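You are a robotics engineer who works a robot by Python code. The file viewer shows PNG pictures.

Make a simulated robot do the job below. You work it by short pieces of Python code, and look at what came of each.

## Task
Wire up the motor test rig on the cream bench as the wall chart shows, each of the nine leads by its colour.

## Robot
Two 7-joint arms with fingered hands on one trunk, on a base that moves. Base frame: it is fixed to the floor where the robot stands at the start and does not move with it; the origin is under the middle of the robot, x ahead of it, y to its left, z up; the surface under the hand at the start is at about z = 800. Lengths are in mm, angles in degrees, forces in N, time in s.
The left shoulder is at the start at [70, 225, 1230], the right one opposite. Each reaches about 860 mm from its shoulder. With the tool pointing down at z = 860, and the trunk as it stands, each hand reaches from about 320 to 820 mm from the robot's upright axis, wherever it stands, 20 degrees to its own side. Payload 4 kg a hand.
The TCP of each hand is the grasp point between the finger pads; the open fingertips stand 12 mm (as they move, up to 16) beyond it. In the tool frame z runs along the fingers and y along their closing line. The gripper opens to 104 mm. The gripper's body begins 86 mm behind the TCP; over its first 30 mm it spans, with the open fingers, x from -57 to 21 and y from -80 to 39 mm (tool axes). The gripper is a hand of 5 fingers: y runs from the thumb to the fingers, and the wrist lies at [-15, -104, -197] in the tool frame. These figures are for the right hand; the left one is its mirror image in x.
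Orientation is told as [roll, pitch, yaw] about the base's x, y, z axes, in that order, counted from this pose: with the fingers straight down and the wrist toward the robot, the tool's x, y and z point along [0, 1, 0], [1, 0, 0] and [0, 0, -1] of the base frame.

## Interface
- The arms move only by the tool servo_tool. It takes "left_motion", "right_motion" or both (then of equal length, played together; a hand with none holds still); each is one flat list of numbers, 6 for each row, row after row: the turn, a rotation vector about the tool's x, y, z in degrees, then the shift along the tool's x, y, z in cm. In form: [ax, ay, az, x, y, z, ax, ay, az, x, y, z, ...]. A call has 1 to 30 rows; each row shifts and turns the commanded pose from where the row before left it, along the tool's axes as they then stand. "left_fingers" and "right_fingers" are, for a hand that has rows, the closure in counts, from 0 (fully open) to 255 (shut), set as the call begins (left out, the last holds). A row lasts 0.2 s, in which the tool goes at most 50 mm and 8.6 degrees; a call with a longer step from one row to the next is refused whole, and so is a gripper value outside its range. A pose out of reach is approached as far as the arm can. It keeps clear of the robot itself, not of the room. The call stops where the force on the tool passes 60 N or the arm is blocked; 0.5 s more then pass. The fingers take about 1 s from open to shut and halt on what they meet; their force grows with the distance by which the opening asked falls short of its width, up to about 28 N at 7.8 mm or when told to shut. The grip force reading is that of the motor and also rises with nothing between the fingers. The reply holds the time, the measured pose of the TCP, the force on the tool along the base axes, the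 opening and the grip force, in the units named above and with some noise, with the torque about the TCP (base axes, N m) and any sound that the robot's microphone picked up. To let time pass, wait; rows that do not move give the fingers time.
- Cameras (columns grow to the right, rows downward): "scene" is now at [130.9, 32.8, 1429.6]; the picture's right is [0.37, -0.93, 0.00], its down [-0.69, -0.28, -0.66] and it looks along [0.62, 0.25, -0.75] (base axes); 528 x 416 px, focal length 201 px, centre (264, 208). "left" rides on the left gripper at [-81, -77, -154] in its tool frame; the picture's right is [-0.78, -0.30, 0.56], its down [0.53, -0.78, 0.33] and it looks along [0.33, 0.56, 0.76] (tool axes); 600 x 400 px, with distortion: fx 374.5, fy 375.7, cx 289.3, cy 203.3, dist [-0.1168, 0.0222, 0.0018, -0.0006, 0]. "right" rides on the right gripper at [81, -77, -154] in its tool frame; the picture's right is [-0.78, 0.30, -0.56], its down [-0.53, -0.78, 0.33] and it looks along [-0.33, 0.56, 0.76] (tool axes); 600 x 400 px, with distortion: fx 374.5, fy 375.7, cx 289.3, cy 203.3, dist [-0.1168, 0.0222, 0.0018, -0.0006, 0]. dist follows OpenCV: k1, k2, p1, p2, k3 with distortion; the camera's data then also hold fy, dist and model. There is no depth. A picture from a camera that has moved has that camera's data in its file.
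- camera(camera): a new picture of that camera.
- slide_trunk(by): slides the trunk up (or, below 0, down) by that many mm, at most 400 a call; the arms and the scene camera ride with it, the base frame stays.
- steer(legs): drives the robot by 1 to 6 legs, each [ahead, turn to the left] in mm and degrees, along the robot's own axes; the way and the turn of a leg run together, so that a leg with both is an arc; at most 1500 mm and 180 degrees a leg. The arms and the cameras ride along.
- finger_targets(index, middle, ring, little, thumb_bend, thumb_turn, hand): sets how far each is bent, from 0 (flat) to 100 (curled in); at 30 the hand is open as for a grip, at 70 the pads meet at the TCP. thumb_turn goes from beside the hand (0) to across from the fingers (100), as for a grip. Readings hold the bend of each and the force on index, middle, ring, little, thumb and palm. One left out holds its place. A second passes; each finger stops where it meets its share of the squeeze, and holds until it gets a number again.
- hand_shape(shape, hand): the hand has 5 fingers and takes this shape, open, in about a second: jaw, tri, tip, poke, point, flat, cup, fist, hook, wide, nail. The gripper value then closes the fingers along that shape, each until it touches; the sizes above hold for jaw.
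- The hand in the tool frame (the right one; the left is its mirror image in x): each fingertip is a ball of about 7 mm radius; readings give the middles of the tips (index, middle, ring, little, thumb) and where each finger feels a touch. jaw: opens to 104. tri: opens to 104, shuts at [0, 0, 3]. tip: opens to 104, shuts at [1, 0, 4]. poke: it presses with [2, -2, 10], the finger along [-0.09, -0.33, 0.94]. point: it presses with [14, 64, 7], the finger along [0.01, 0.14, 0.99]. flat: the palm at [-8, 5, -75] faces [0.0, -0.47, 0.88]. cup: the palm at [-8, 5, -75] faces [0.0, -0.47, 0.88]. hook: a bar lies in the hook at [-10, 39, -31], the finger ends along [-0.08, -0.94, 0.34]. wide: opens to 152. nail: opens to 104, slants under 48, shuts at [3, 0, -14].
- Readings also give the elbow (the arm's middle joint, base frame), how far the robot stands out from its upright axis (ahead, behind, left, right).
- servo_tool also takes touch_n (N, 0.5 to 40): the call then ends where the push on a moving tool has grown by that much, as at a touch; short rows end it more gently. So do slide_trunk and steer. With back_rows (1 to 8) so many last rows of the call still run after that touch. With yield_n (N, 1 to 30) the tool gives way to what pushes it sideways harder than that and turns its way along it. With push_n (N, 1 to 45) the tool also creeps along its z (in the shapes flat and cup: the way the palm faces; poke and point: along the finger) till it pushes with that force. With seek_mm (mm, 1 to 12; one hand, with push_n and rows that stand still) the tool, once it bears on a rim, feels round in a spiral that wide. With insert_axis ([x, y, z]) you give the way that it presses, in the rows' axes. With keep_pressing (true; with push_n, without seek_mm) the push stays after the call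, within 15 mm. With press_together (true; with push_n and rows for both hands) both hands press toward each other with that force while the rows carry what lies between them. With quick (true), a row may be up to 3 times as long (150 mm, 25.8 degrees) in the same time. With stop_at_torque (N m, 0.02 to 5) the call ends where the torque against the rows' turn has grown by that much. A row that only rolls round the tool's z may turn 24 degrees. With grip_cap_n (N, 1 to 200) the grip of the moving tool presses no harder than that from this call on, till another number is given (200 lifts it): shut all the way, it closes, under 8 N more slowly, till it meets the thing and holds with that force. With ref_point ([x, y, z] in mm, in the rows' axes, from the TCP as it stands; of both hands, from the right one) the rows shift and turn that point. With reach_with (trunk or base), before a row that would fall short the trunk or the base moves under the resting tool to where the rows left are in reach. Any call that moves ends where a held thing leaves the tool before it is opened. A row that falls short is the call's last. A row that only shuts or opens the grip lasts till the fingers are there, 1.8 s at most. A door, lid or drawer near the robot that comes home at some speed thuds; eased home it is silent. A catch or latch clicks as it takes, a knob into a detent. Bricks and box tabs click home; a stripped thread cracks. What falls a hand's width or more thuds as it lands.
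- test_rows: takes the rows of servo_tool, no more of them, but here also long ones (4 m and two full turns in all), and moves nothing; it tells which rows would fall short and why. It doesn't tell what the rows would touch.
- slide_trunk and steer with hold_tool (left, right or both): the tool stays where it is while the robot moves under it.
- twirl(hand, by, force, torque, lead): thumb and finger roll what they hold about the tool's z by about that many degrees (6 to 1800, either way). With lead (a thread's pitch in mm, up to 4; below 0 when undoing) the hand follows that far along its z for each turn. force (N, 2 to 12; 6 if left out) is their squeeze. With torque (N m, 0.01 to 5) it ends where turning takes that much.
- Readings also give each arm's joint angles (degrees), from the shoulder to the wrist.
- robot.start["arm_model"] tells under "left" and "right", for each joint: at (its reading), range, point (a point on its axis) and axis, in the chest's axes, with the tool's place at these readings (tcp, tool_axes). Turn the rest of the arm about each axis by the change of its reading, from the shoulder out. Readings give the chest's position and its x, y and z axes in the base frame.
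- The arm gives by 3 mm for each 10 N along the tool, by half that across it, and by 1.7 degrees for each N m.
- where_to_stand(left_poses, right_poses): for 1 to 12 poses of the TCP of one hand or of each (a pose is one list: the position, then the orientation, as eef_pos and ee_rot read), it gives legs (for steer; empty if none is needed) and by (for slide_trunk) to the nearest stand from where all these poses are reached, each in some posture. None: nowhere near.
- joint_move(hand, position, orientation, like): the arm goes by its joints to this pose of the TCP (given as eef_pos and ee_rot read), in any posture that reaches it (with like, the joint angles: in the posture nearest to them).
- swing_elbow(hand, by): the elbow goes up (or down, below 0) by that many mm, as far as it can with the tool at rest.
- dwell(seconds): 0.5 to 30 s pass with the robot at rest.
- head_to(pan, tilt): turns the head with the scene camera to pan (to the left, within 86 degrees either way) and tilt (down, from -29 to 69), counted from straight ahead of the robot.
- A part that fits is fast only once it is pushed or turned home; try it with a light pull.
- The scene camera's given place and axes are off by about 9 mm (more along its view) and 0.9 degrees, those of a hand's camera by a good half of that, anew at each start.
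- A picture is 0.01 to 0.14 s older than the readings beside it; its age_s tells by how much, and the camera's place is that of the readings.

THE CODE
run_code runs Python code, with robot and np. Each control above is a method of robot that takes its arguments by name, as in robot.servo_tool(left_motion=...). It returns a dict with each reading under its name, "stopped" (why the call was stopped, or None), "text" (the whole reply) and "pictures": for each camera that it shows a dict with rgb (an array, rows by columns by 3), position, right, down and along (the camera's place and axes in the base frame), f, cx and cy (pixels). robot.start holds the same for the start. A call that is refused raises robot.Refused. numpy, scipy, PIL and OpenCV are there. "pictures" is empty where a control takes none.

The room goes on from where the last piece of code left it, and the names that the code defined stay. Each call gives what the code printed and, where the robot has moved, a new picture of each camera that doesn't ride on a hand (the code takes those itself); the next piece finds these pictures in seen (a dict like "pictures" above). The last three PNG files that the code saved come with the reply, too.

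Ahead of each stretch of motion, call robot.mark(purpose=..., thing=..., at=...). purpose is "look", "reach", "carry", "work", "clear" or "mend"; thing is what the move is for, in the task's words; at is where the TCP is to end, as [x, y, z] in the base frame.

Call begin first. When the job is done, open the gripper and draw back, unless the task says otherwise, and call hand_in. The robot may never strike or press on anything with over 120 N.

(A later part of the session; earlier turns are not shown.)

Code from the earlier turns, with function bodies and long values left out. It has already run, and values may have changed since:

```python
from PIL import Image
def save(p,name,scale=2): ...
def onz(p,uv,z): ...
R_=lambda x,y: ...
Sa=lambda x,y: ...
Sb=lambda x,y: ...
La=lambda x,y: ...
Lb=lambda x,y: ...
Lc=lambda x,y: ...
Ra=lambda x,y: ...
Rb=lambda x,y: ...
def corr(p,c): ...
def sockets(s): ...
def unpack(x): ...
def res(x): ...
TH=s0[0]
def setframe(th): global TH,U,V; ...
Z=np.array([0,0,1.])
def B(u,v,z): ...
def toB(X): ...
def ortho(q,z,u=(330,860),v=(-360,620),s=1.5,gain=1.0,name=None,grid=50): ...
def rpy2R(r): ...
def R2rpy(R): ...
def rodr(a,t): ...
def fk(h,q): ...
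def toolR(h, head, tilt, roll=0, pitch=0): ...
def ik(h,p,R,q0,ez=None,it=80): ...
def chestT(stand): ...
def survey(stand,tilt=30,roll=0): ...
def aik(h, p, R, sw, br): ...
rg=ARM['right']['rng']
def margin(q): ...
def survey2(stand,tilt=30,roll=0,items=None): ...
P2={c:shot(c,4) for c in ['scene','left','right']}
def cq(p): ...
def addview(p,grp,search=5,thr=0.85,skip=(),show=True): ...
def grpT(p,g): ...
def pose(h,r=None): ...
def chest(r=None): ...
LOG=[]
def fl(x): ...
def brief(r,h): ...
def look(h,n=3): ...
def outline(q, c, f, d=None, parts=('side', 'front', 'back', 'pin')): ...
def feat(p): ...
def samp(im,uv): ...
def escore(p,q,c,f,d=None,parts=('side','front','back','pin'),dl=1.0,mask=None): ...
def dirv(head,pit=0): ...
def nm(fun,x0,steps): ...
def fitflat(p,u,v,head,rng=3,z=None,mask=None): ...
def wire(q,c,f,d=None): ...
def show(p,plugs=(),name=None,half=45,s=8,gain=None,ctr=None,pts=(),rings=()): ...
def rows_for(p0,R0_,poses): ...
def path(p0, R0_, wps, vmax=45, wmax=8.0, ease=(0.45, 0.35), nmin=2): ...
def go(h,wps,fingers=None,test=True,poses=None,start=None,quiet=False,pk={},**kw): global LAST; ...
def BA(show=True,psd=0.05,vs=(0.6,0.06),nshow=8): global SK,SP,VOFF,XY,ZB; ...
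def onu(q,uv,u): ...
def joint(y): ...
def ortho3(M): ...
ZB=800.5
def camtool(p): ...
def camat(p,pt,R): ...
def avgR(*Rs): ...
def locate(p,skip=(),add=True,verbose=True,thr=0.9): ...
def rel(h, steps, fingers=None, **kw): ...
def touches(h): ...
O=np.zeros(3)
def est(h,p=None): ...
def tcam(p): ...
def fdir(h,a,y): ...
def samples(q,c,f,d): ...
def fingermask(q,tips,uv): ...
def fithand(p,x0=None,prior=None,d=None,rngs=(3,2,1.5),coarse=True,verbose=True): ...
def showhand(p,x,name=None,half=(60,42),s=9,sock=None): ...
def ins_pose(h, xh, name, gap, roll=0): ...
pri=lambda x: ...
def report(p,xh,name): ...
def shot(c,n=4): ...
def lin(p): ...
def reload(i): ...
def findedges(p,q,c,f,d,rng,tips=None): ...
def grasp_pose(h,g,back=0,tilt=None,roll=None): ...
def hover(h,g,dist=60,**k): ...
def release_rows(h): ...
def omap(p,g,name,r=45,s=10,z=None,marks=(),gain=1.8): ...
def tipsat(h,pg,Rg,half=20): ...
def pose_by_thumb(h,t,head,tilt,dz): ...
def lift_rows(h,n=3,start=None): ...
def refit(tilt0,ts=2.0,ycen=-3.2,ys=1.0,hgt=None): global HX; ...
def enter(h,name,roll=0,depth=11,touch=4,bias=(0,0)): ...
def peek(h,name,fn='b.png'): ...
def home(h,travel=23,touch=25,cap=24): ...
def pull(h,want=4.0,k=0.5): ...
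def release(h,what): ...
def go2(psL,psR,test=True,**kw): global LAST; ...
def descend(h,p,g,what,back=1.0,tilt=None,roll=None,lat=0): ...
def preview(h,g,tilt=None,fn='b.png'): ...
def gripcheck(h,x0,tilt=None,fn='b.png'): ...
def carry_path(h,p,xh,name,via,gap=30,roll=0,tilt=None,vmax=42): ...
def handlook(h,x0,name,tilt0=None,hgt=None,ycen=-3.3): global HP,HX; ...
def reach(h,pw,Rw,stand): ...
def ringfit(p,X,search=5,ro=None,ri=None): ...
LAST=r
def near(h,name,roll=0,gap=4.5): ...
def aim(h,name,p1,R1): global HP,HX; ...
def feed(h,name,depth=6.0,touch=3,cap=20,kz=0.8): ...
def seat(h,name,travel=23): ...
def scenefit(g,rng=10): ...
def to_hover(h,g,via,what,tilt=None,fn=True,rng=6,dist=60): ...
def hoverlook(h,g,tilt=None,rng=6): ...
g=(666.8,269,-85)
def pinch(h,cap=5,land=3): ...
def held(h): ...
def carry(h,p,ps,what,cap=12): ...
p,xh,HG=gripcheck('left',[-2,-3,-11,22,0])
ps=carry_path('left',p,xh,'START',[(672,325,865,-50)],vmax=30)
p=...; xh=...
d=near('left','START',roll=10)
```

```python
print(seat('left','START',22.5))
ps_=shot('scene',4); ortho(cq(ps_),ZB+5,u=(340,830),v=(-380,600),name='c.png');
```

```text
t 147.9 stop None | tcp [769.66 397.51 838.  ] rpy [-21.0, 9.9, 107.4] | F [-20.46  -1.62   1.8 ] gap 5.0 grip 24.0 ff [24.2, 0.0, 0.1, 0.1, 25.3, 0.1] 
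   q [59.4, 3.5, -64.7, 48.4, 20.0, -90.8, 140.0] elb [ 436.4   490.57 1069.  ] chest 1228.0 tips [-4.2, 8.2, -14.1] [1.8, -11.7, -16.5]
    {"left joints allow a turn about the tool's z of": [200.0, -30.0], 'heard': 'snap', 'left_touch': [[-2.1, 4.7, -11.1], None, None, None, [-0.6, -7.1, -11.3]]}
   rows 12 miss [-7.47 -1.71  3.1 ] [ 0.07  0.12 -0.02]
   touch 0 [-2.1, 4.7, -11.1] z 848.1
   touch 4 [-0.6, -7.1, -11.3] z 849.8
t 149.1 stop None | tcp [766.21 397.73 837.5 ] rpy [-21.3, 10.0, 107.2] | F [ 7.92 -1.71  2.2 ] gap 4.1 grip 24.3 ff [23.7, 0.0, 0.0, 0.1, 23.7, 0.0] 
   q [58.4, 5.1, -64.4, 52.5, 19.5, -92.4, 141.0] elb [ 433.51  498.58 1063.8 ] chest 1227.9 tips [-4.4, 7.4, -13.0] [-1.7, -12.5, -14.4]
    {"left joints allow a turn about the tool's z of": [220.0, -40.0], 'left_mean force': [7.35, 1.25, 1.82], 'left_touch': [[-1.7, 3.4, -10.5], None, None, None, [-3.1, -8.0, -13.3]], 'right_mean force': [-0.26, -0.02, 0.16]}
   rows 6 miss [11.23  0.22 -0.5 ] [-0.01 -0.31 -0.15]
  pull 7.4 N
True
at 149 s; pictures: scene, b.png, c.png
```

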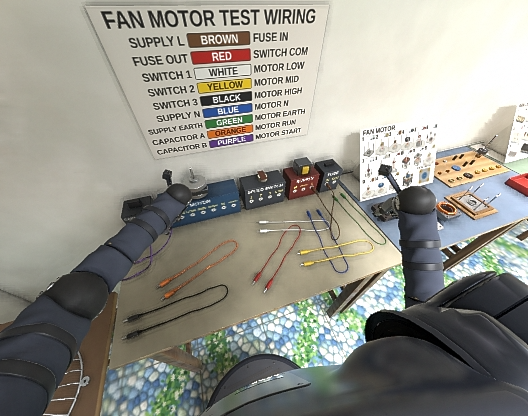

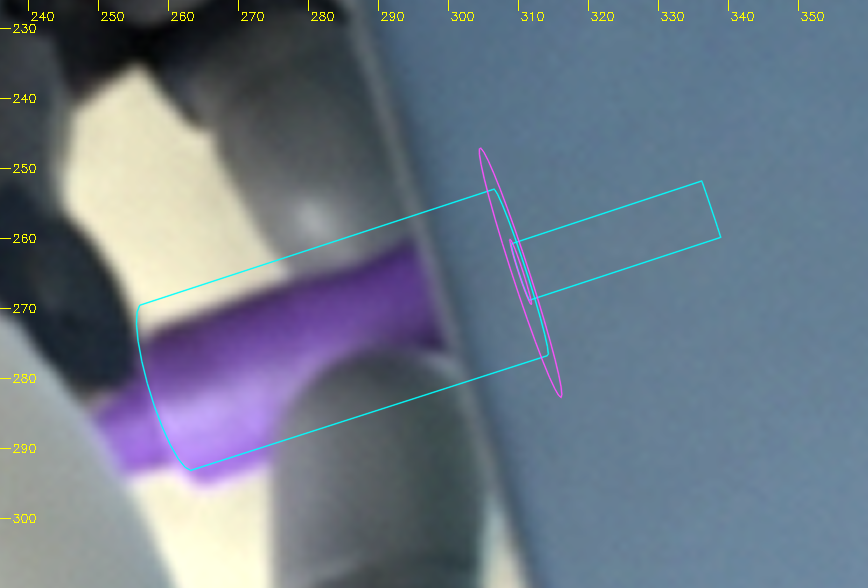

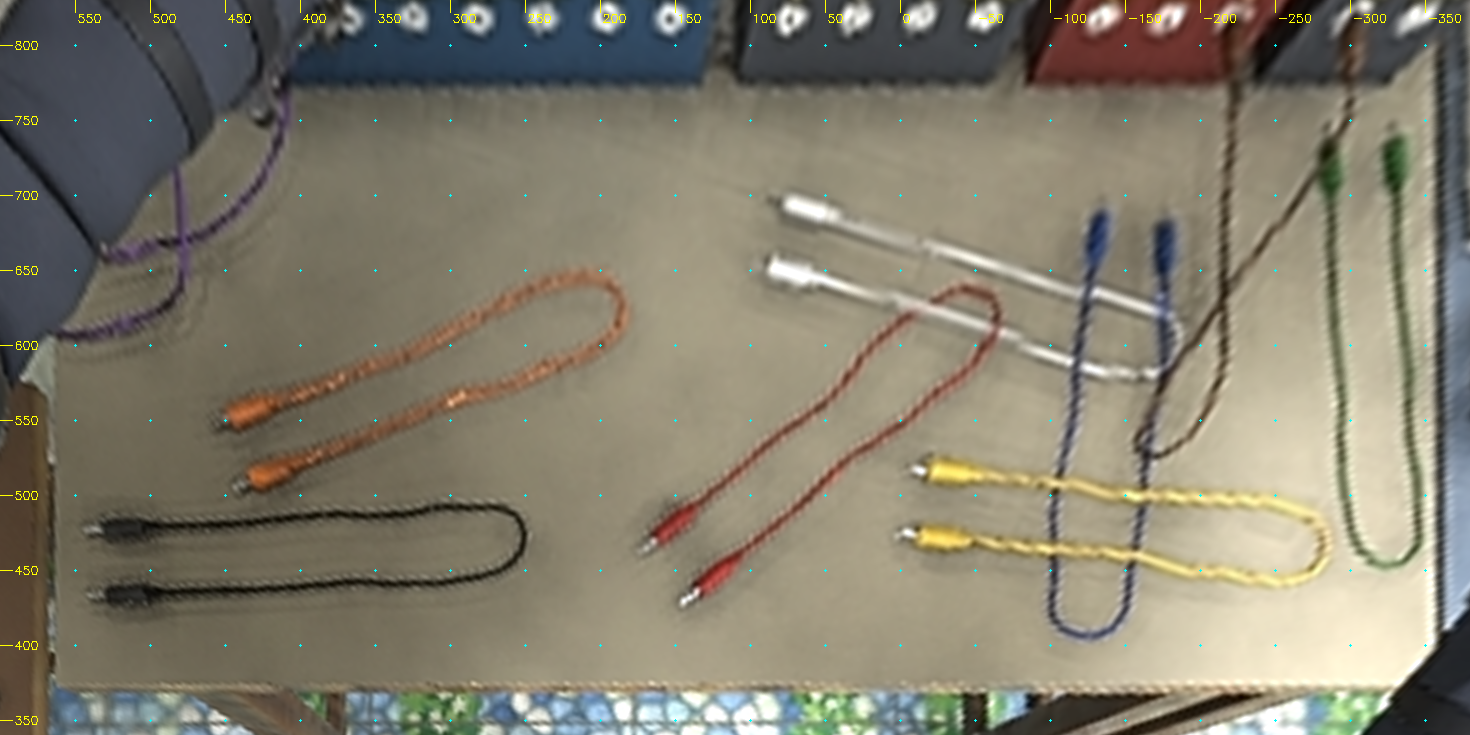

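```python
release('left','purple lead in MOTOR START')
print('left leg foot',toB(onz(cq(P2['scene']),[(645/3,1052/3),(660/3,1040/3)],0)))
p0,R0_=pose('left')
psL=path(p0,R0_,[(p0+Z*55-U*35+V*5,toolR('left',-3,20,5)),(B(590,520,1020),toolR('left',-45,10)),(B(440,610,1130),toolR('left',-80,0))])
psR=path(*pose('right'),[(B(490,-100,935),toolR('right',35,22)),(B(462,78,915),toolR('right',66,22))],vmax=32)
n=max(len(psL),len(psR)); psL+=[psL[-1]]*(n-len(psL)); psR+=[psR[-1]]*(n-len(psR))
robot.mark(purpose='reach',thing='orange lead, first plug',at=fl(B(513,420,797)))
r=go2(psL,psR); print(r['stands out'])
```

```text
t 150.4 stop None | tcp [762.73 399.5  851.  ] rpy [-21.2, 9.9, 107.4] | F [ 0.55  0.59 -0.1 ] gap 24.7 grip 0.1 ff [0.0, 0.1, 0.1, 0.0, 0.0, 0.0] 
   q [58.6, 5.9, -63.7, 55.1, 19.7, -94.7, 140.7] elb [ 432.39  505.43 1062.2 ] chest 1227.5 tips [-1.5, 20.3, -12.5] [-2.3, -21.3, -14.8]
    {"left joints allow a turn about the tool's z of": [220.0, -40.0]}
   rows 4 miss [-3.46  1.77  0.5 ] [0.07 0.12 0.18]
left leg foot [[418.26 515.64   0.  ]
 [435.76 487.9    0.  ]]
NOT MOVED: right hand would fall short: row 8, 9, 10, 11 (row 8: joint 4 at its end (1 is at the shoulder); short by 28.0 mm and 4.0 degrees; the last pose is in reach with the trunk moved by 50.0 mm; with reach_with the robot looks for a place from which the rows are in reach)
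left fingertips at the last pose, as now bent (base frame): [[304.0, 702.0, 1142.0], [277.0, 702.0, 1178.0], [269.0, 716.0, 1188.0], [263.0, 725.0, 1193.0], [266.0, 685.0, 1144.0]]
right fingertips at the last pose, as now bent (base frame): [[450.0, 179.0, 930.0], [423.0, 160.0, 957.0], [417.0, 144.0, 958.0], [413.0, 131.0, 960.0], [411.0, 186.0, 931.0]]
Traceback (most recent call last):
  File "code80", line 9, in <module>
    r=go2(psL,psR); print(r['stands out'])
                          ~^^^^^^^^^^^^^^
TypeError: 'NoneType' object is not subscriptable
at 150 s; pictures: scene
```

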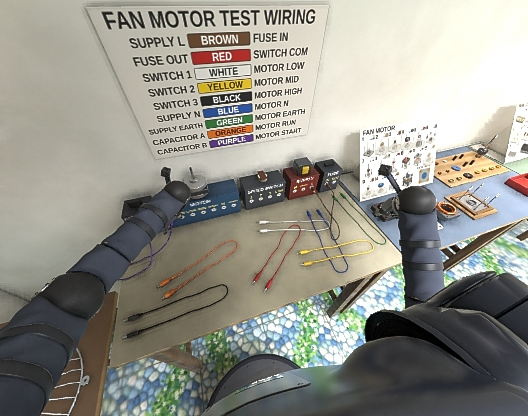

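```python
psR=path(*pose('right'),[(B(515,-100,905),toolR('right',35,22)),(B(505,66,885),toolR('right',66,22))],vmax=30)
psL=path(p0,R0_,[(p0+Z*55-U*35+V*5,toolR('left',-3,20,5)),(B(590,520,1020),toolR('left',-45,10)),(B(440,610,1130),toolR('left',-80,0))])
n=max(len(psL),len(psR)); psL+=[psL[-1]]*(n-len(psL)); psR+=[psR[-1]]*(n-len(psR))
r=go2(psL,psR)
if r: print(r['stands out'])
```

```text
t 153.7 stop None | tcp [ 438.46  608.1  1129.9 ] rpy [0.0, 0.0, 23.6] | F [-0.7   0.07  0.2 ] gap 23.6 grip 0.0 ff [0.0, 0.1, 0.1, 0.0, 0.0, 0.0] 
   q [67.7, 98.7, -43.9, 141.8, 81.8, -79.4, 53.2] elb [ 104.12  799.38 1253.5 ] chest 1227.3 tips [-2.1, 19.4, -13.7] [-2.3, -19.9, -15.6]
    {"left joints allow a turn about the tool's z of": [220.0, -30.0], "right joints allow a turn about the tool's z of": [50.0, -70.0]}
t 153.7 stop None | tcp [503.16  67.42 884.4 ] rpy [22.1, -0.1, -10.4] | F [ 0.51  0.39 -1.2 ] gap 24.5 grip 0.1 ff [0.0, 0.0, 0.1, 0.0, 0.1, 0.1] 
   q [-14.5, 15.8, -6.1, 139.4, 2.9, -81.3, 50.6] elb [117.08 -65.43 915.9 ] chest 1227.3 tips [1.8, 20.0, -13.4] [3.1, -19.8, -15.7]
    {"left joints allow a turn about the tool's z of": [220.0, -30.0], "right joints allow a turn about the tool's z of": [50.0, -70.0]}
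[457.0, 270.0, 626.0, 374.0]
at 154 s; pictures: scene
```

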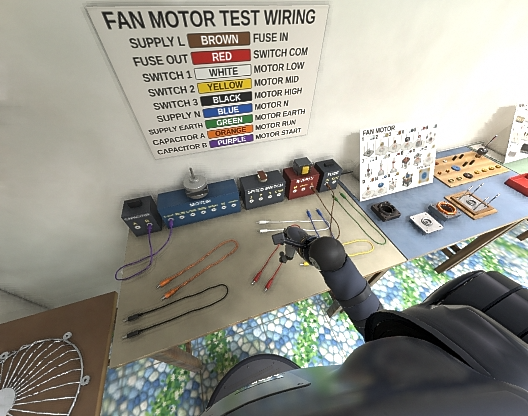

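```python
robot.mark(purpose='reach',thing='orange lead, first plug',at=fl(B(556,420,885)))
r=robot.steer(legs=[[0,25],[47,17]]); LAST=r; print(r['stopped'])
r=robot.head_to(pan=-50,tilt=52); LAST=r; brief(r,'right'); c,Rb_=chest(); print(toB(c),np.degrees(np.arctan2(Rb_[1,0],Rb_[0,0]))-TH)
p=look('right'); pt,R=locate(p); save(p,'b.png',2)
ps_=shot('scene',4); ortho(cq(ps_),ZB+5,u=(340,830),v=(-380,600),name='c.png');
```

```text
None
t 158.1 stop None | tcp [552.72 419.87 886.1 ] rpy [22.1, -0.2, 31.9] | F [ 0.37 -0.19 -0.9 ] gap 24.5 grip 0.0 ff [0.0, 0.0, 0.0, 0.0, 0.1, 0.0] 
   q [-14.5, 15.7, -6.2, 139.5, 2.8, -81.4, 50.6] elb [355.09  63.2  915.8 ] chest 1229.0 tips [1.8, 20.0, -13.4] [3.1, -19.8, -15.7]
[ 127.09  271.6  1229.  ] 45.451393680544115
  rings ['CA', 'LOW', 'MID'] shift [-0.76 -0.23 -0.29] rot [-0.02  0.02 -0.01] res 0.31
at 158 s; pictures: scene, b.png, c.png
```

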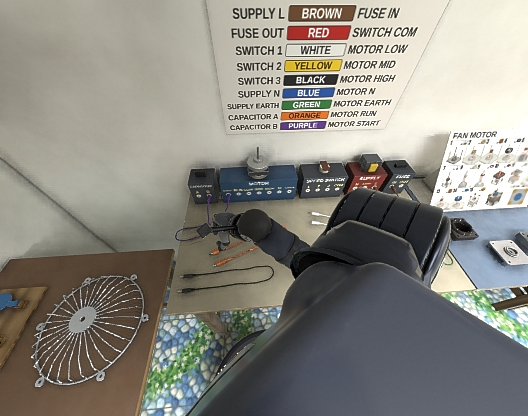

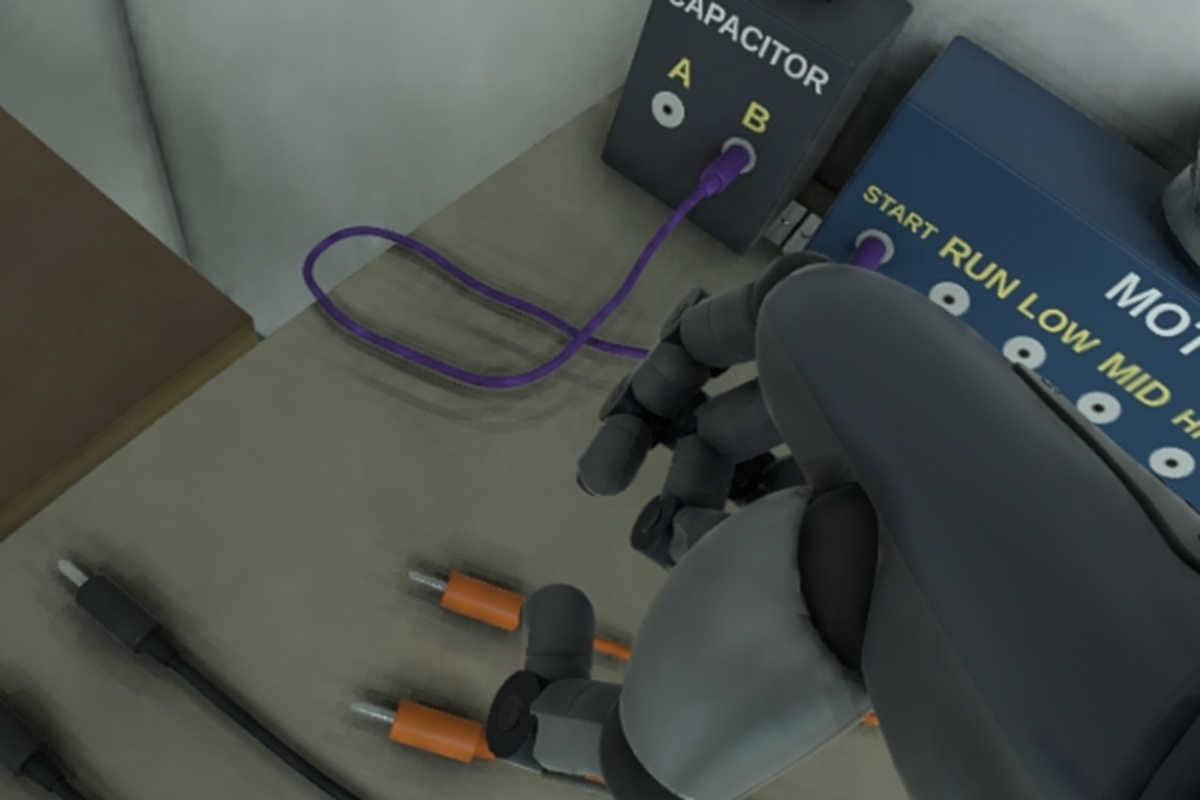

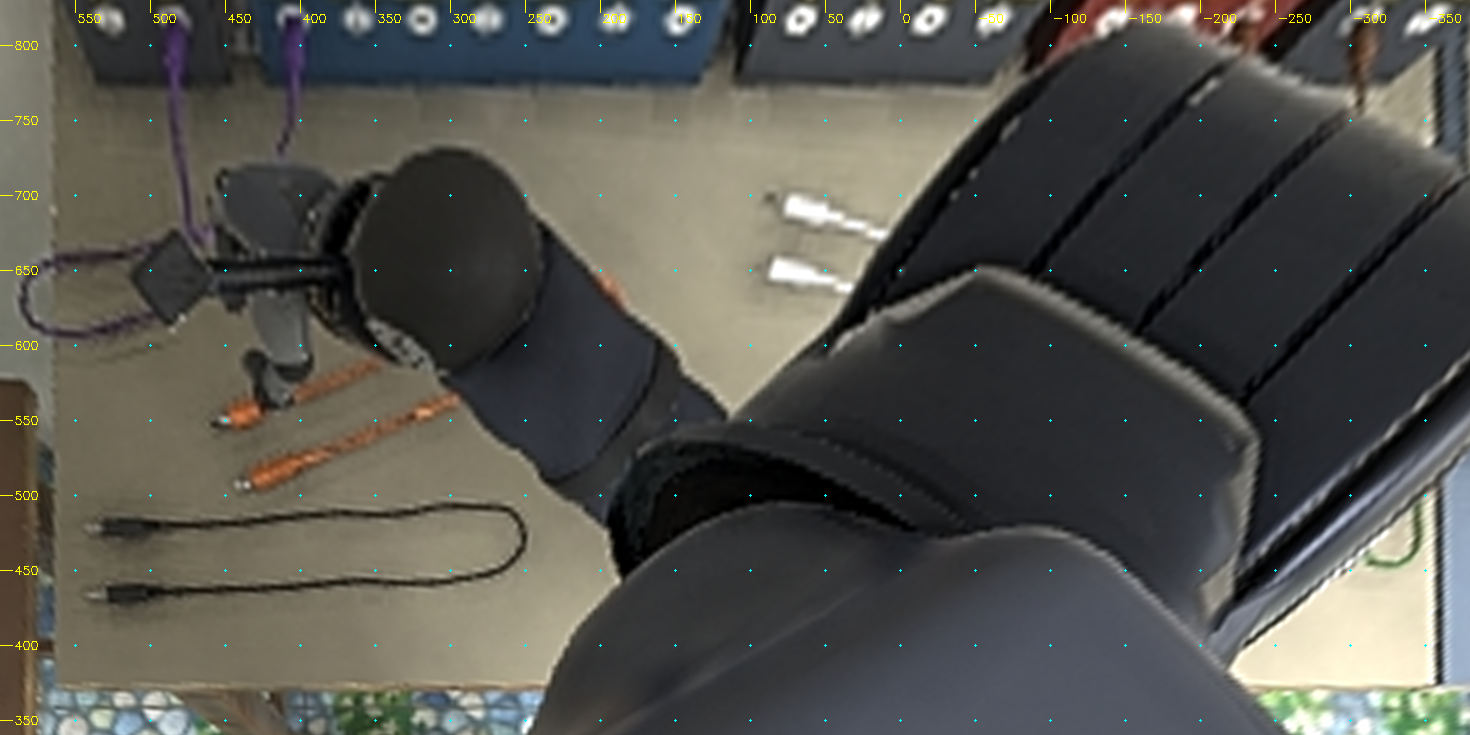

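```python
P14=p
for n,g0 in(('o2',(513,420,110)),('o1',(555,437,110))): print(n,fitflat(p,*g0,rng=4))
i=[k for k,l in enumerate(LOG) if l['cam']=='right' and abs(toB(l['tool'][0])[0]-718.8)<1 and toB(l['tool'][0])[1]<-260][0]
l=reload(i); q=camat(l,np.zeros(3),np.eye(3)); show(q,[],'a.png',ctr=(310,255),half=(90,120),s=5,gain=3,pts=[l['tips'][0],l['tips'][4]]); print(l['tips'])
```

```text
o2 (array([515.14, 420.42, 112.03]), np.float64(3.8895567356272105))
o1 (array([555.97, 434.98, 109.74]), np.float64(4.020087497259479))
[[  3.4   9.1 -13.2]
 [ -7.6  -3.1 -57. ]
 [-25.1  -5.  -64.6]
 [-35.6  -6.1 -69.5]
 [  2.3 -14.4 -15. ]]
at 158 s; pictures: a.png
```

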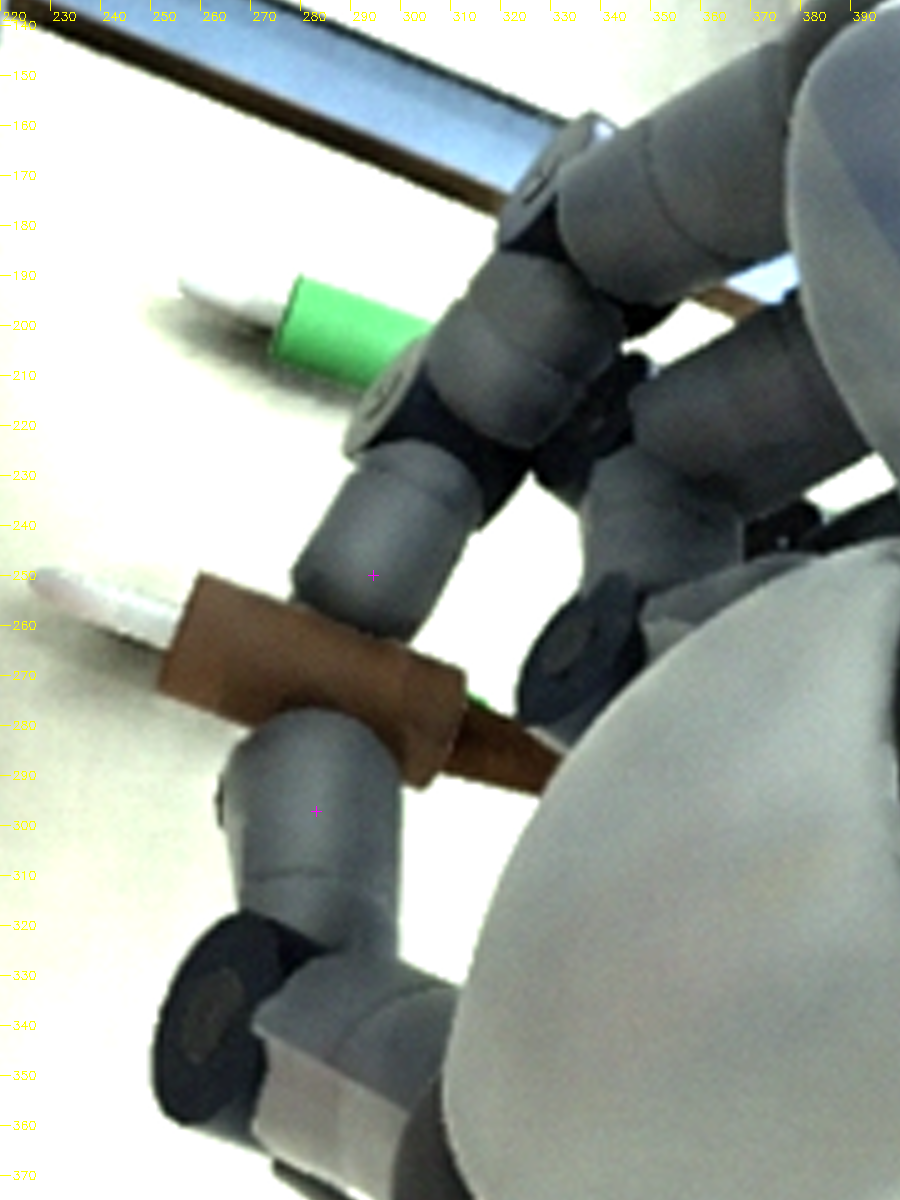

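```python
save(P14,'a.png',2)
```

```text
at 158 s; pictures: a.png
```

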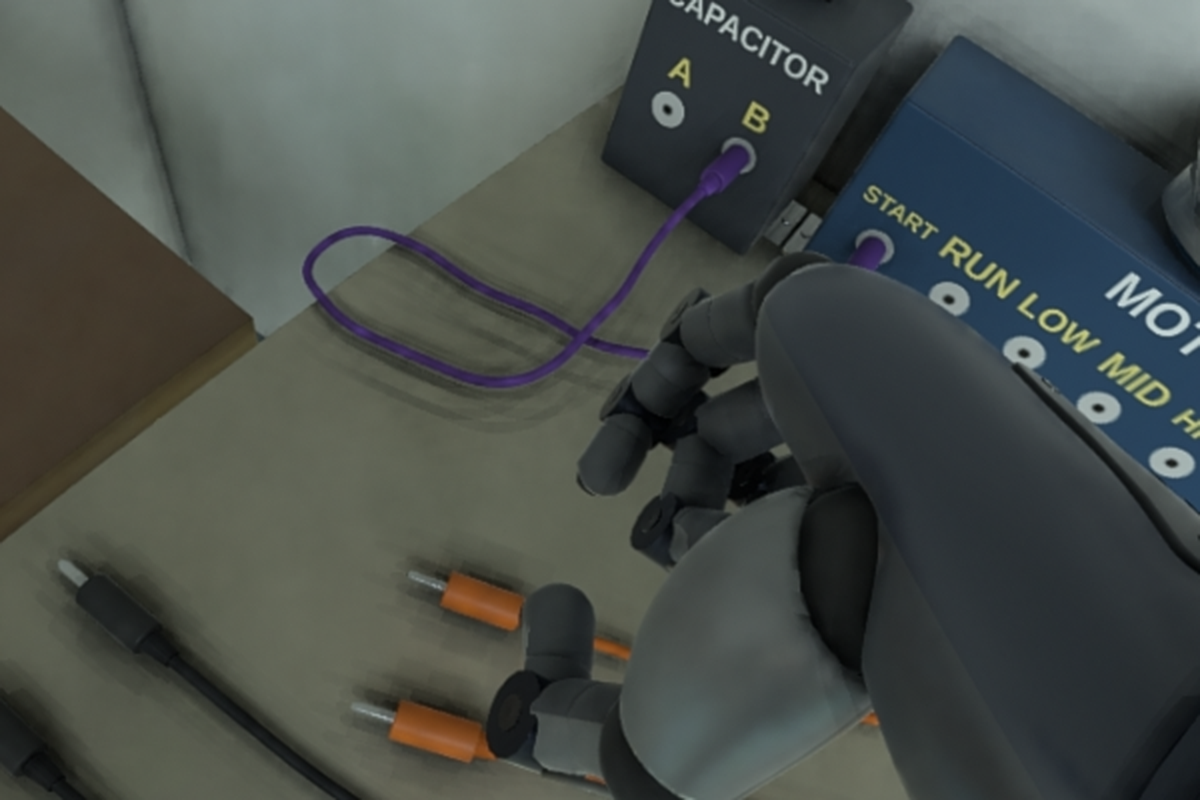

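```python
sc=shot('scene',3); save(sc,'c.png',2)
g=(515.1,420.4,112)
b=omap(P14,g,'a.png',r=70,s=5,z=ZB+3,marks=tipsat('right',*grasp_pose('right',g,1.0,22)),gain=1.7)
ortho(cq(sc),ZB+3,u=(350,860),v=(-360,620),s=1.3,name='b.png')
print(pose('right'),P14['est'])
```

```text
(array([438.2, 538.3, 886.1]), array([[-0.49,  0.85, -0.2 ],
       [ 0.79,  0.53,  0.32],
       [ 0.38,  0.  , -0.93]])) (array([437.2 , 538.57, 885.46]), array([[-0.49,  0.85, -0.2 ],
       [ 0.79,  0.53,  0.32],
       [ 0.38,  0.  , -0.93]]))
at 158 s; pictures: c.png, a.png, b.png
```

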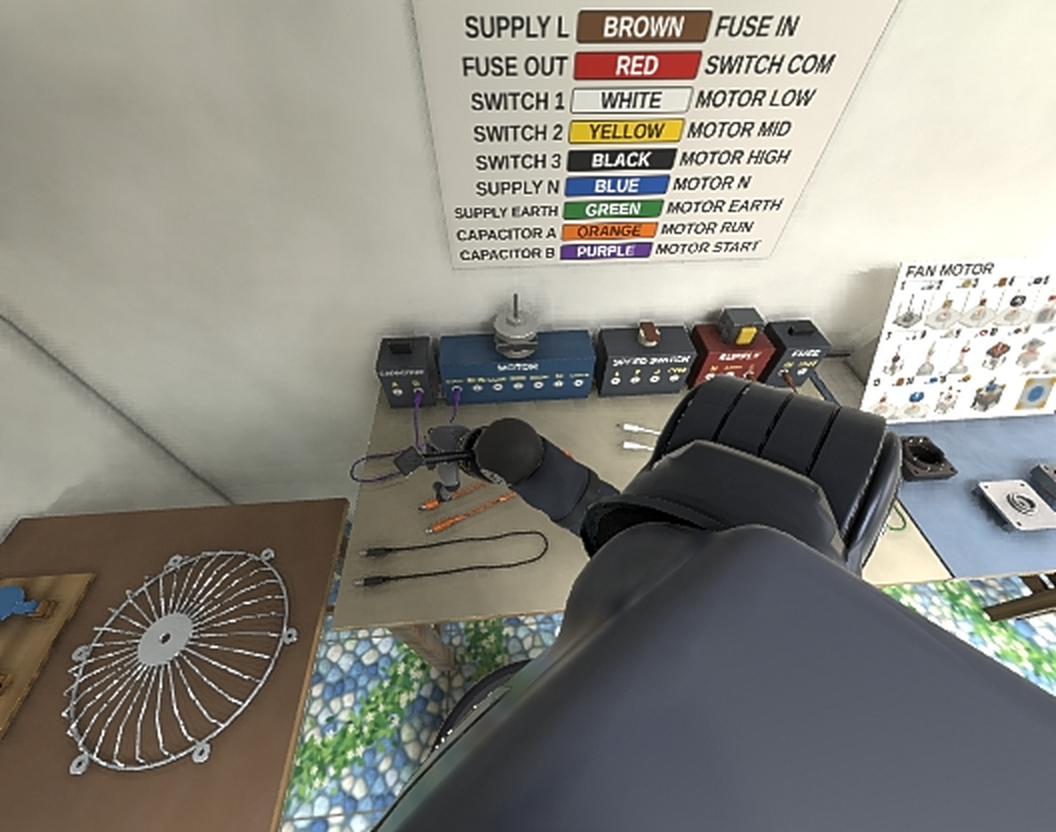

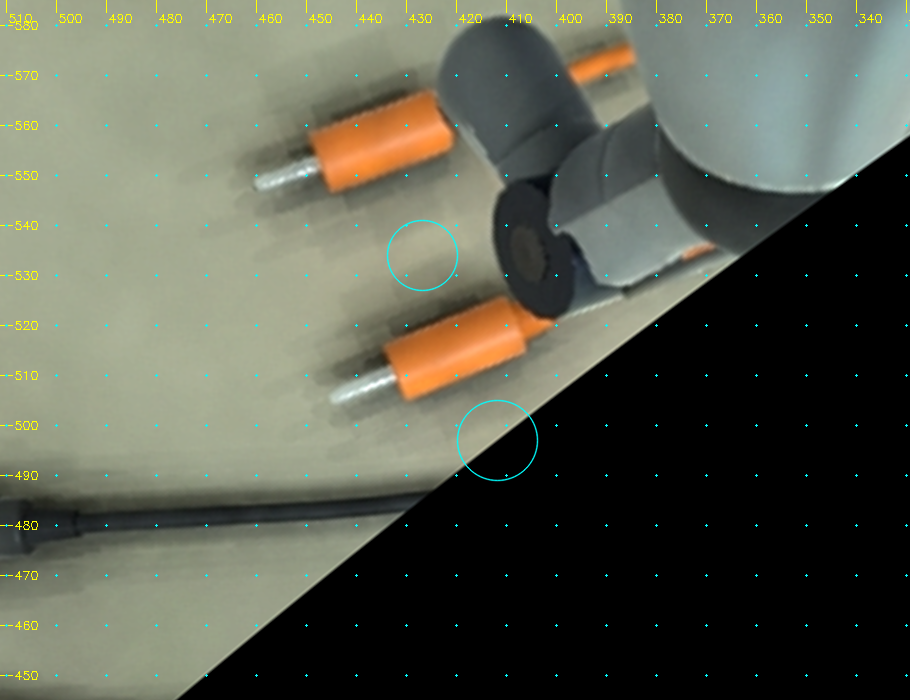

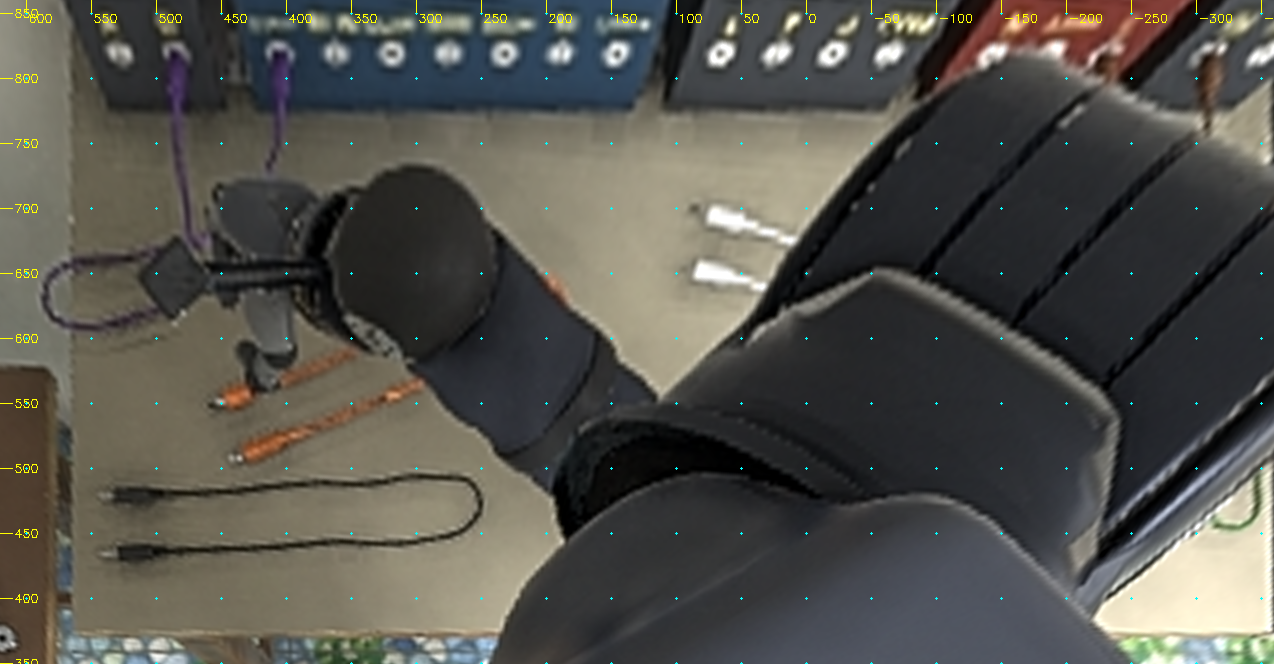

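```python
h='right'; g=(515.1,420.4,112)
pg,Rg=descend(h,P14,g,'orange lead, first plug')
p,xh=preview(h,g)
```

```text
t 160.0 stop None | tcp [514.67 421.68 796.7 ] rpy [21.9, -0.1, 35.7] | F [ 0.07 -0.12 -0.1 ] gap 24.5 grip 0.0 ff [0.0, 0.1, 0.1, 0.1, 0.0, 0.0] 
   q [-24.5, 14.1, -11.2, 129.4, -3.3, -61.4, 50.4] elb [307.58  25.53 930.2 ] chest 1229.8 tips [3.3, 19.4, -13.9] [3.1, -19.8, -15.7]
    {"right joints allow a turn about the tool's z of": [30.0, -70.0]}
   rows 8 miss [-0.26 -0.73 -0.37] [-0.02 -0.14  0.07]
  rings ['RUN'] shift [ 0.13 -0.06  0.45] rot [ 0.   -0.03 -0.  ] res 0.05
  in hand [ 1.75 -0.46 -8.97 22.01  0.08  0.06 -0.47] sd [0.15 0.14 0.26 0.87 0.52] n [40, 15, 4, 16] tip [26.23 -0.42  0.92]
  plug from pinch centre: along 1.2, side(+index) 0.1, tips above touch 1.8
at 160 s; pictures: scene, b.png
```

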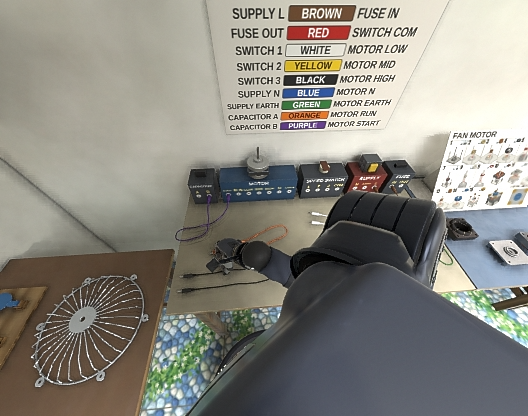

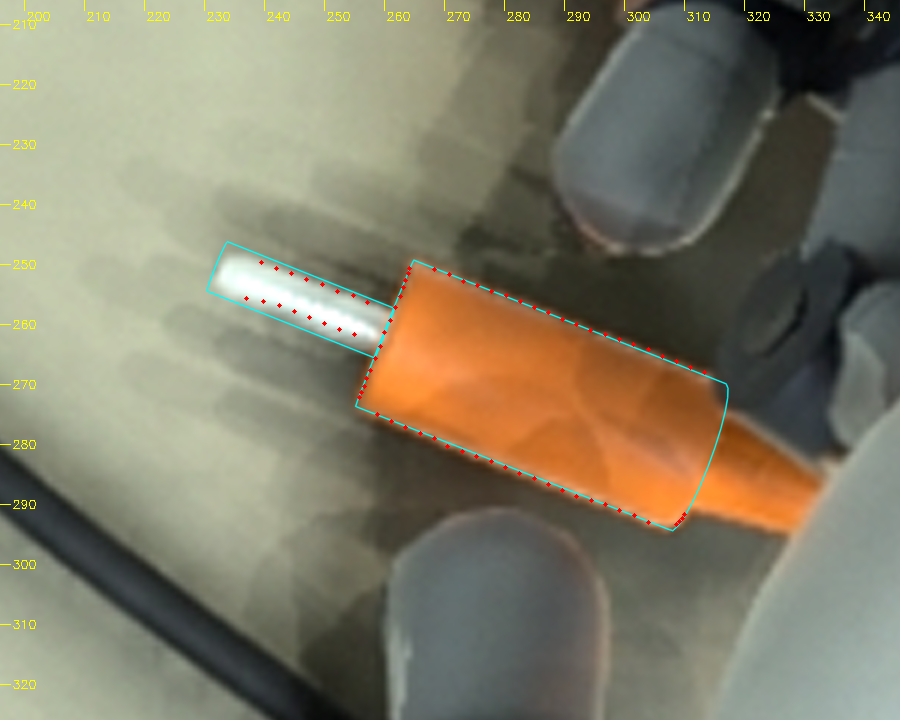

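```python
pinch(h); p,xh,HG=gripcheck(h,[3,-3,-11,22,0]); print(held(h))
```

```text
landed z 794.4 F 1.7
t 163.1 stop None | tcp [514.6  421.81 793.1 ] rpy [21.9, -0.1, 35.7] | F [ 0.42 -1.23  3.  ] gap 6.4 grip 4.9 ff [6.0, 0.0, 0.0, 0.0, 5.7, 0.0] 
   q [-24.6, 13.9, -11.2, 128.7, -3.5, -60.7, 50.4] elb [310.87  30.19 929.2 ] chest 1229.8 tips [3.5, 8.7, -14.2] [2.0, -12.7, -16.5]
    {"right joints allow a turn about the tool's z of": [30.0, -60.0], 'right_touch': [[3.3, 4.2, -12.8], None, None, None, [1.8, -7.8, -13.7]]}
   touch 0 [3.3, 4.2, -12.8] z 806.2
   touch 4 [1.8, -7.8, -13.7] z 806.5
  rings ['RUN'] shift [0.07 0.19 0.12] rot [-0.   -0.01  0.01] res 0.04
  in hand [  2.99  -2.9  -13.45  22.55  -1.06  -0.06  -0.47] sd [0.59 0.5  0.96 2.09 1.03] n [25, 15, 8, 16] tip [27.37 -3.39 -3.32]
  axis over bench 6.9 height over TCP if on bench 12.7
True
at 163 s; pictures: scene, b.png
```

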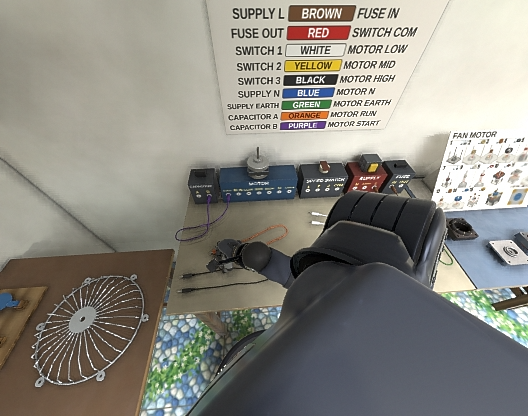

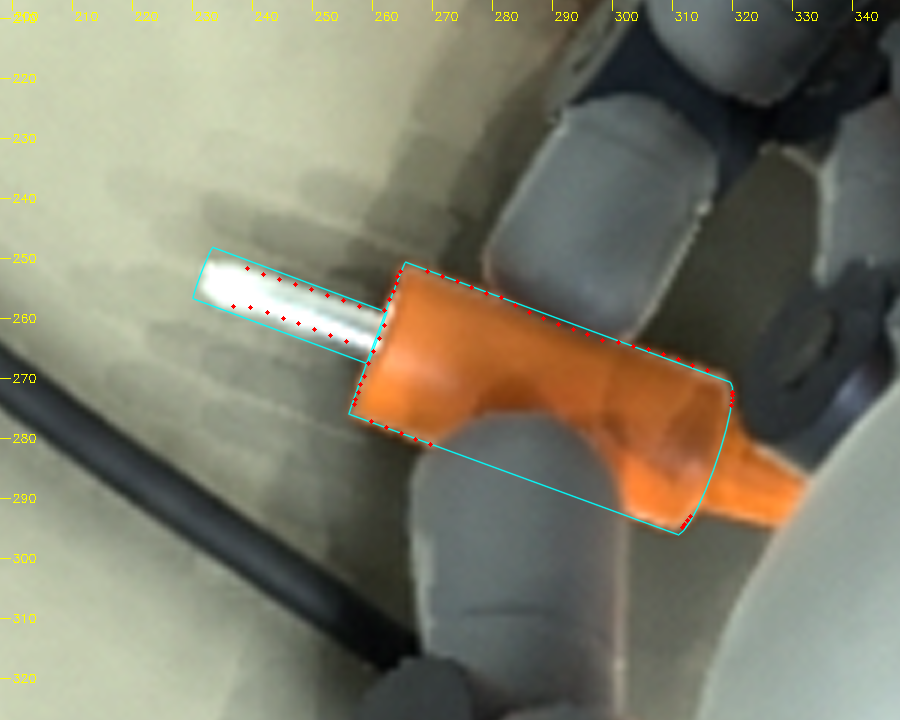

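```python
r=LAST; cpos,cax=chest(); stand=(*toB(cpos)[:2],np.degrees(np.arctan2(cax[1,0],cax[0,0]))-TH,cpos[2]); print(stand)
for roll in (0,-3,-5,-8):
    for tilt in (22,):
        X=xh.copy(); X[3]=tilt
        print(roll,tilt,[reach(h,*ins_pose(h,X,'CA',gap,roll),stand) for gap in (30,-14)],[reach(h,*ins_pose(h,X,'CA',-14,roll),(*stand[:3],zc)) for zc in (1200,1260)])
    ps=carry_path(h,p,xh,'CA',[(580,440,885,75),(660,490,880,25)],roll=roll)
```

```text
(np.float64(126.61597377130784), np.float64(273.0515064707453), np.float64(45.446478443880295), np.float64(1229.8))
0 22 [(2, 120, 57), (5, 0, 45)] [(1, 0, 50), (10, 0, 38)]
20 right hand would fall short: row 16, 17, 18 (row 16: the arm would meet the robot's body; short by 11.0 mm and 7.0 degrees; another posture of the arm reaches the last pose; with reach_with the robot looks for a place from which the rows are in reach)
-3 22 [(0, 120, 53), (5, 0, 40)] [(1, 0, 46), (11, 0, 32)]
20 right hand would fall short: row 16, 17, 18 (row 16: the arm would meet the robot's body; short by 12.0 mm and 8.0 degrees; another posture of the arm reaches the last pose; with reach_with the robot looks for a place from which the rows are in reach)
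-5 22 [(-1, 0, 50), (5, 0, 37)] [(1, 80, 43), (11, 0, 27)]
20 right hand would fall short: row 16, 17, 18 (row 16: the arm would meet the robot's body; short by 12.0 mm and 8.0 degrees; another posture of the arm reaches the last pose; with reach_with the robot looks for a place from which the rows are in reach)
-8 22 [(-2, 0, 46), (6, 0, 30)] [(1, 90, 38), (12, 50, 14)]
20 right hand would fall short: row 15, 16, 17, 18 (row 15: the arm would meet the robot's body; short by 3.0 mm and 2.0 degrees; another posture of the arm reaches the last pose; with reach_with the robot looks for a place from which the rows are in reach)
at 163 s; pictures: scene
```

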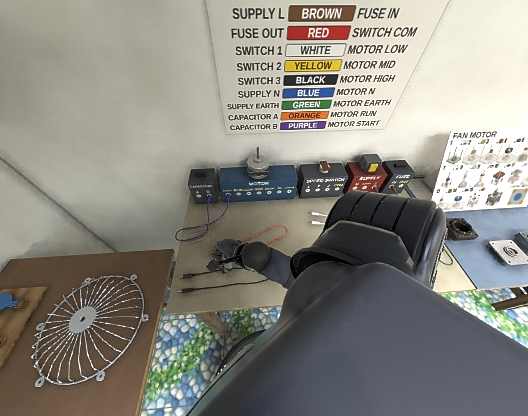

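```python
print(rg)
def qs(h,pw,Rw,stand,sws=(0,20,40,60,80)):
    c,Rb_=chestT(stand)
    for sw in sws:
        o=aik(h,Rb_.T@(pw-c),Rb_.T@Rw,sw,-1)
        if o is not None: print('   sw',sw,np.round(o[0]),'elbow',np.round(o[1]),'margin',round(margin(o[0])))
X=xh.copy(); X[3]=22
for nm_,gap in (('CB',30),('CA',30),('CA',-14)):
    print(nm_,gap); qs(h,*ins_pose(h,X,nm_,gap,-3),stand)
```

```text
[[ -66.  170.]
 [ -23.  147.]
 [-147.  147.]
 [   2.  144.]
 [-164.  164.]
 [-115.  115.]
 [-172.  172.]]
CB 30
   sw 0 [  35.   -5.   -7.   65.  -44. -118.  137.] elbow [ 273. -193. -258.] margin -3
   sw 20 [  38.    5.  -24.   65.  -21. -124.  148.] elbow [ 285. -245. -250.] margin -9
   sw 40 [  43.   14.  -42.   65.    3. -126.  161.] elbow [ 303. -289. -225.] margin -11
   sw 60 [  52.   20.  -62.   65.   27. -123.  174.] elbow [ 325. -321. -187.] margin -8
   sw 80 [  63.   23.  -83.   65.   49. -117. -176.] elbow [ 348. -336. -141.] margin -4
CA 30
   sw 0 [  42.   -8.   -8.   53.  -41. -116.  143.] elbow [ 302. -178. -230.] margin -1
   sw 20 [  44.    1.  -26.   53.  -19. -121.  152.] elbow [ 313. -219. -223.] margin -6
   sw 40 [  49.    8.  -45.   53.    4. -122.  162.] elbow [ 329. -254. -203.] margin -7
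   sw 60 [  56.   13.  -64.   53.   27. -120.  173.] elbow [ 346. -279. -173.] margin -5
   sw 80 [  65.   15.  -84.   53.   49. -114. -179.] elbow [ 364. -290. -135.] margin -7
CA -14
   sw 0 [  49.   -6.   -5.   40.  -41. -110.  144.] elbow [ 330. -190. -200.] margin 5
   sw 20 [  51.    1.  -24.   40.  -20. -113.  150.] elbow [ 337. -221. -195.] margin 2
   sw 40 [  54.    6.  -43.   40.    2. -114.  158.] elbow [ 346. -247. -180.] margin 1
   sw 60 [  60.   10.  -63.   40.   24. -113.  166.] elbow [ 357. -266. -158.] margin 2
   sw 80 [  66.   12.  -83.   40.   45. -109.  172.] elbow [ 370. -275. -130.] margin 0
at 163 s; pictures: none, as the robot has not moved
```

```python
def best(h,pw,Rw,stand,q2min=0,sws=range(0,91,10)):
    c,Rb_=chestT(stand); out=[]
    for sw in sws:
        o=aik(h,Rb_.T@(pw-c),Rb_.T@Rw,sw,-1)
        if o is not None and o[0][1]>=q2min: out.append((round(margin(o[0])),sw,round(o[0][3]),round(o[0][5])))
    return max(out) if out else None
for dh,df in ((0,0),(10,0),(20,0),(30,0),(0,40),(0,80)):
    for dz in (0,30,60,90,120):
        st=(stand[0]+df*np.cos(np.radians(45.5)),stand[1]+df*np.sin(np.radians(45.5)),stand[2]+dh,stand[3]+dz)
        print(dh,df,dz,[best(h,*ins_pose(h,X,'CA',gap,-4),st) for gap in (30,-14)],'or1',best(h,*grasp_pose(h,(556,435,110)),st),'RUN',[best(h,*ins_pose(h,X,'RUN',gap,6),st) for gap in (30,-14)])
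```

```text
0 0 0 [(-4, 70, 51, -118), (4, 70, 39, -111)] or1 (20, 90, 124, -64) RUN [(7, 90, 96, -107), (3, 0, 88, -112)]
0 0 30 [(0, 60, 45, -115), (8, 50, 30, -107)] or1 (25, 90, 119, -62) RUN [(7, 90, 92, -104), (7, 0, 84, -108)]
0 0 60 [(4, 50, 37, -110), None] or1 (30, 90, 114, -59) RUN [(7, 90, 88, -101), (11, 0, 80, -104)]
0 0 90 [(4, 50, 25, -102), None] or1 (36, 90, 108, -56) RUN [(11, 0, 83, -104), (15, 0, 75, -100)]
0 0 120 [None, None] or1 (42, 80, 102, -51) RUN [(15, 0, 78, -100), (20, 0, 69, -95)]
10 0 0 [(1, 90, 67, -114), (0, 0, 57, -115)] or1 (15, 90, 129, -64) RUN [(7, 90, 104, -108), (2, 0, 97, -113)]
10 0 30 [(1, 90, 62, -110), (4, 0, 52, -111)] or1 (20, 90, 124, -61) RUN [(9, 90, 100, -105), (6, 0, 93, -109)]
10 0 60 [(0, 90, 56, -107), (9, 0, 45, -106)] or1 (26, 90, 118, -59) RUN [(9, 90, 96, -102), (11, 0, 89, -104)]
10 0 90 [(5, 10, 49, -110), (14, 0, 36, -101)] or1 (32, 90, 112, -56) RUN [(11, 0, 91, -104), (15, 0, 84, -100)]
10 0 120 [(11, 10, 40, -104), (15, 0, 21, -93)] or1 (38, 90, 106, -53) RUN [(16, 0, 86, -99), (19, 0, 78, -96)]
20 0 0 [(0, 90, 78, -115), (-2, 90, 70, -113)] or1 (12, 90, 132, -60) RUN [(7, 90, 110, -108), (3, 0, 103, -112)]
20 0 30 [(3, 90, 74, -112), (1, 0, 66, -114)] or1 (17, 90, 127, -57) RUN [(9, 90, 107, -105), (8, 0, 99, -107)]
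20 0 60 [(5, 90, 69, -109), (5, 0, 60, -110)] or1 (23, 90, 121, -54) RUN [(9, 0, 102, -106), (12, 0, 95, -103)]
20 0 90 [(5, 0, 63, -110), (10, 0, 54, -105)] or1 (29, 90, 115, -52) RUN [(13, 0, 98, -102), (16, 0, 90, -99)]
20 0 120 [(9, 0, 56, -106), (15, 0, 45, -100)] or1 (35, 90, 109, -49) RUN [(17, 0, 92, -98), (21, 0, 85, -94)]
30 0 0 [(-1, 90, 87, -116), (0, 90, 79, -113)] or1 (10, 70, 134, -48) RUN [(6, 90, 115, -108), (6, 0, 107, -109)]
30 0 30 [(2, 90, 83, -113), (1, 0, 75, -114)] or1 (16, 60, 128, -44) RUN [(6, 90, 111, -105), (10, 0, 104, -105)]
30 0 60 [(5, 90, 78, -110), (5, 0, 70, -110)] or1 (20, 50, 123, -39) RUN [(7, 10, 107, -108), (15, 0, 100, -100)]
30 0 90 [(6, 90, 73, -106), (9, 0, 64, -106)] or1 (22, 50, 117, -35) RUN [(12, 10, 102, -103), (19, 0, 95, -96)]
30 0 120 [(8, 0, 67, -107), (13, 0, 58, -102)] or1 (24, 50, 110, -30) RUN [(16, 10, 97, -99), (23, 0, 90, -92)]
0 40 0 [(1, 90, 66, -114), (-4, 70, 57, -118)] or1 (15, 90, 129, -67) RUN [(6, 90, 105, -109), (4, 90, 97, -106)]
0 40 30 [(3, 90, 61, -111), (-1, 60, 52, -116)] or1 (20, 90, 124, -65) RUN [(9, 90, 101, -106), (5, 0, 94, -110)]
0 40 60 [(1, 90, 56, -107), (3, 50, 45, -112)] or1 (26, 90, 118, -62) RUN [(11, 90, 97, -103), (9, 0, 89, -106)]
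0 40 90 [(2, 20, 49, -113), (10, 20, 36, -105)] or1 (32, 90, 112, -59) RUN [(11, 90, 92, -100), (13, 0, 85, -102)]
0 40 120 [(6, 30, 39, -107), (5, 50, 21, -96)] or1 (38, 80, 106, -54) RUN [(14, 0, 87, -101), (18, 0, 79, -97)]
0 80 0 [(-1, 90, 78, -116), (1, 90, 71, -114)] or1 (11, 90, 133, -70) RUN [(5, 90, 113, -110), (7, 90, 106, -108)]
0 80 30 [(2, 90, 74, -113), (2, 90, 66, -111)] or1 (16, 90, 128, -68) RUN [(8, 90, 109, -107), (8, 90, 102, -105)]
0 80 60 [(5, 90, 69, -110), (1, 90, 61, -107)] or1 (22, 90, 122, -65) RUN [(11, 90, 105, -104), (8, 0, 98, -107)]
0 80 90 [(8, 90, 63, -106), (2, 20, 55, -113)] or1 (28, 90, 116, -62) RUN [(14, 90, 100, -101), (12, 0, 93, -103)]
0 80 120 [(6, 90, 56, -102), (8, 20, 47, -107)] or1 (34, 90, 110, -59) RUN [(14, 90, 95, -98), (17, 0, 88, -98)]
at 163 s; pictures: none, as the robot has not moved
```

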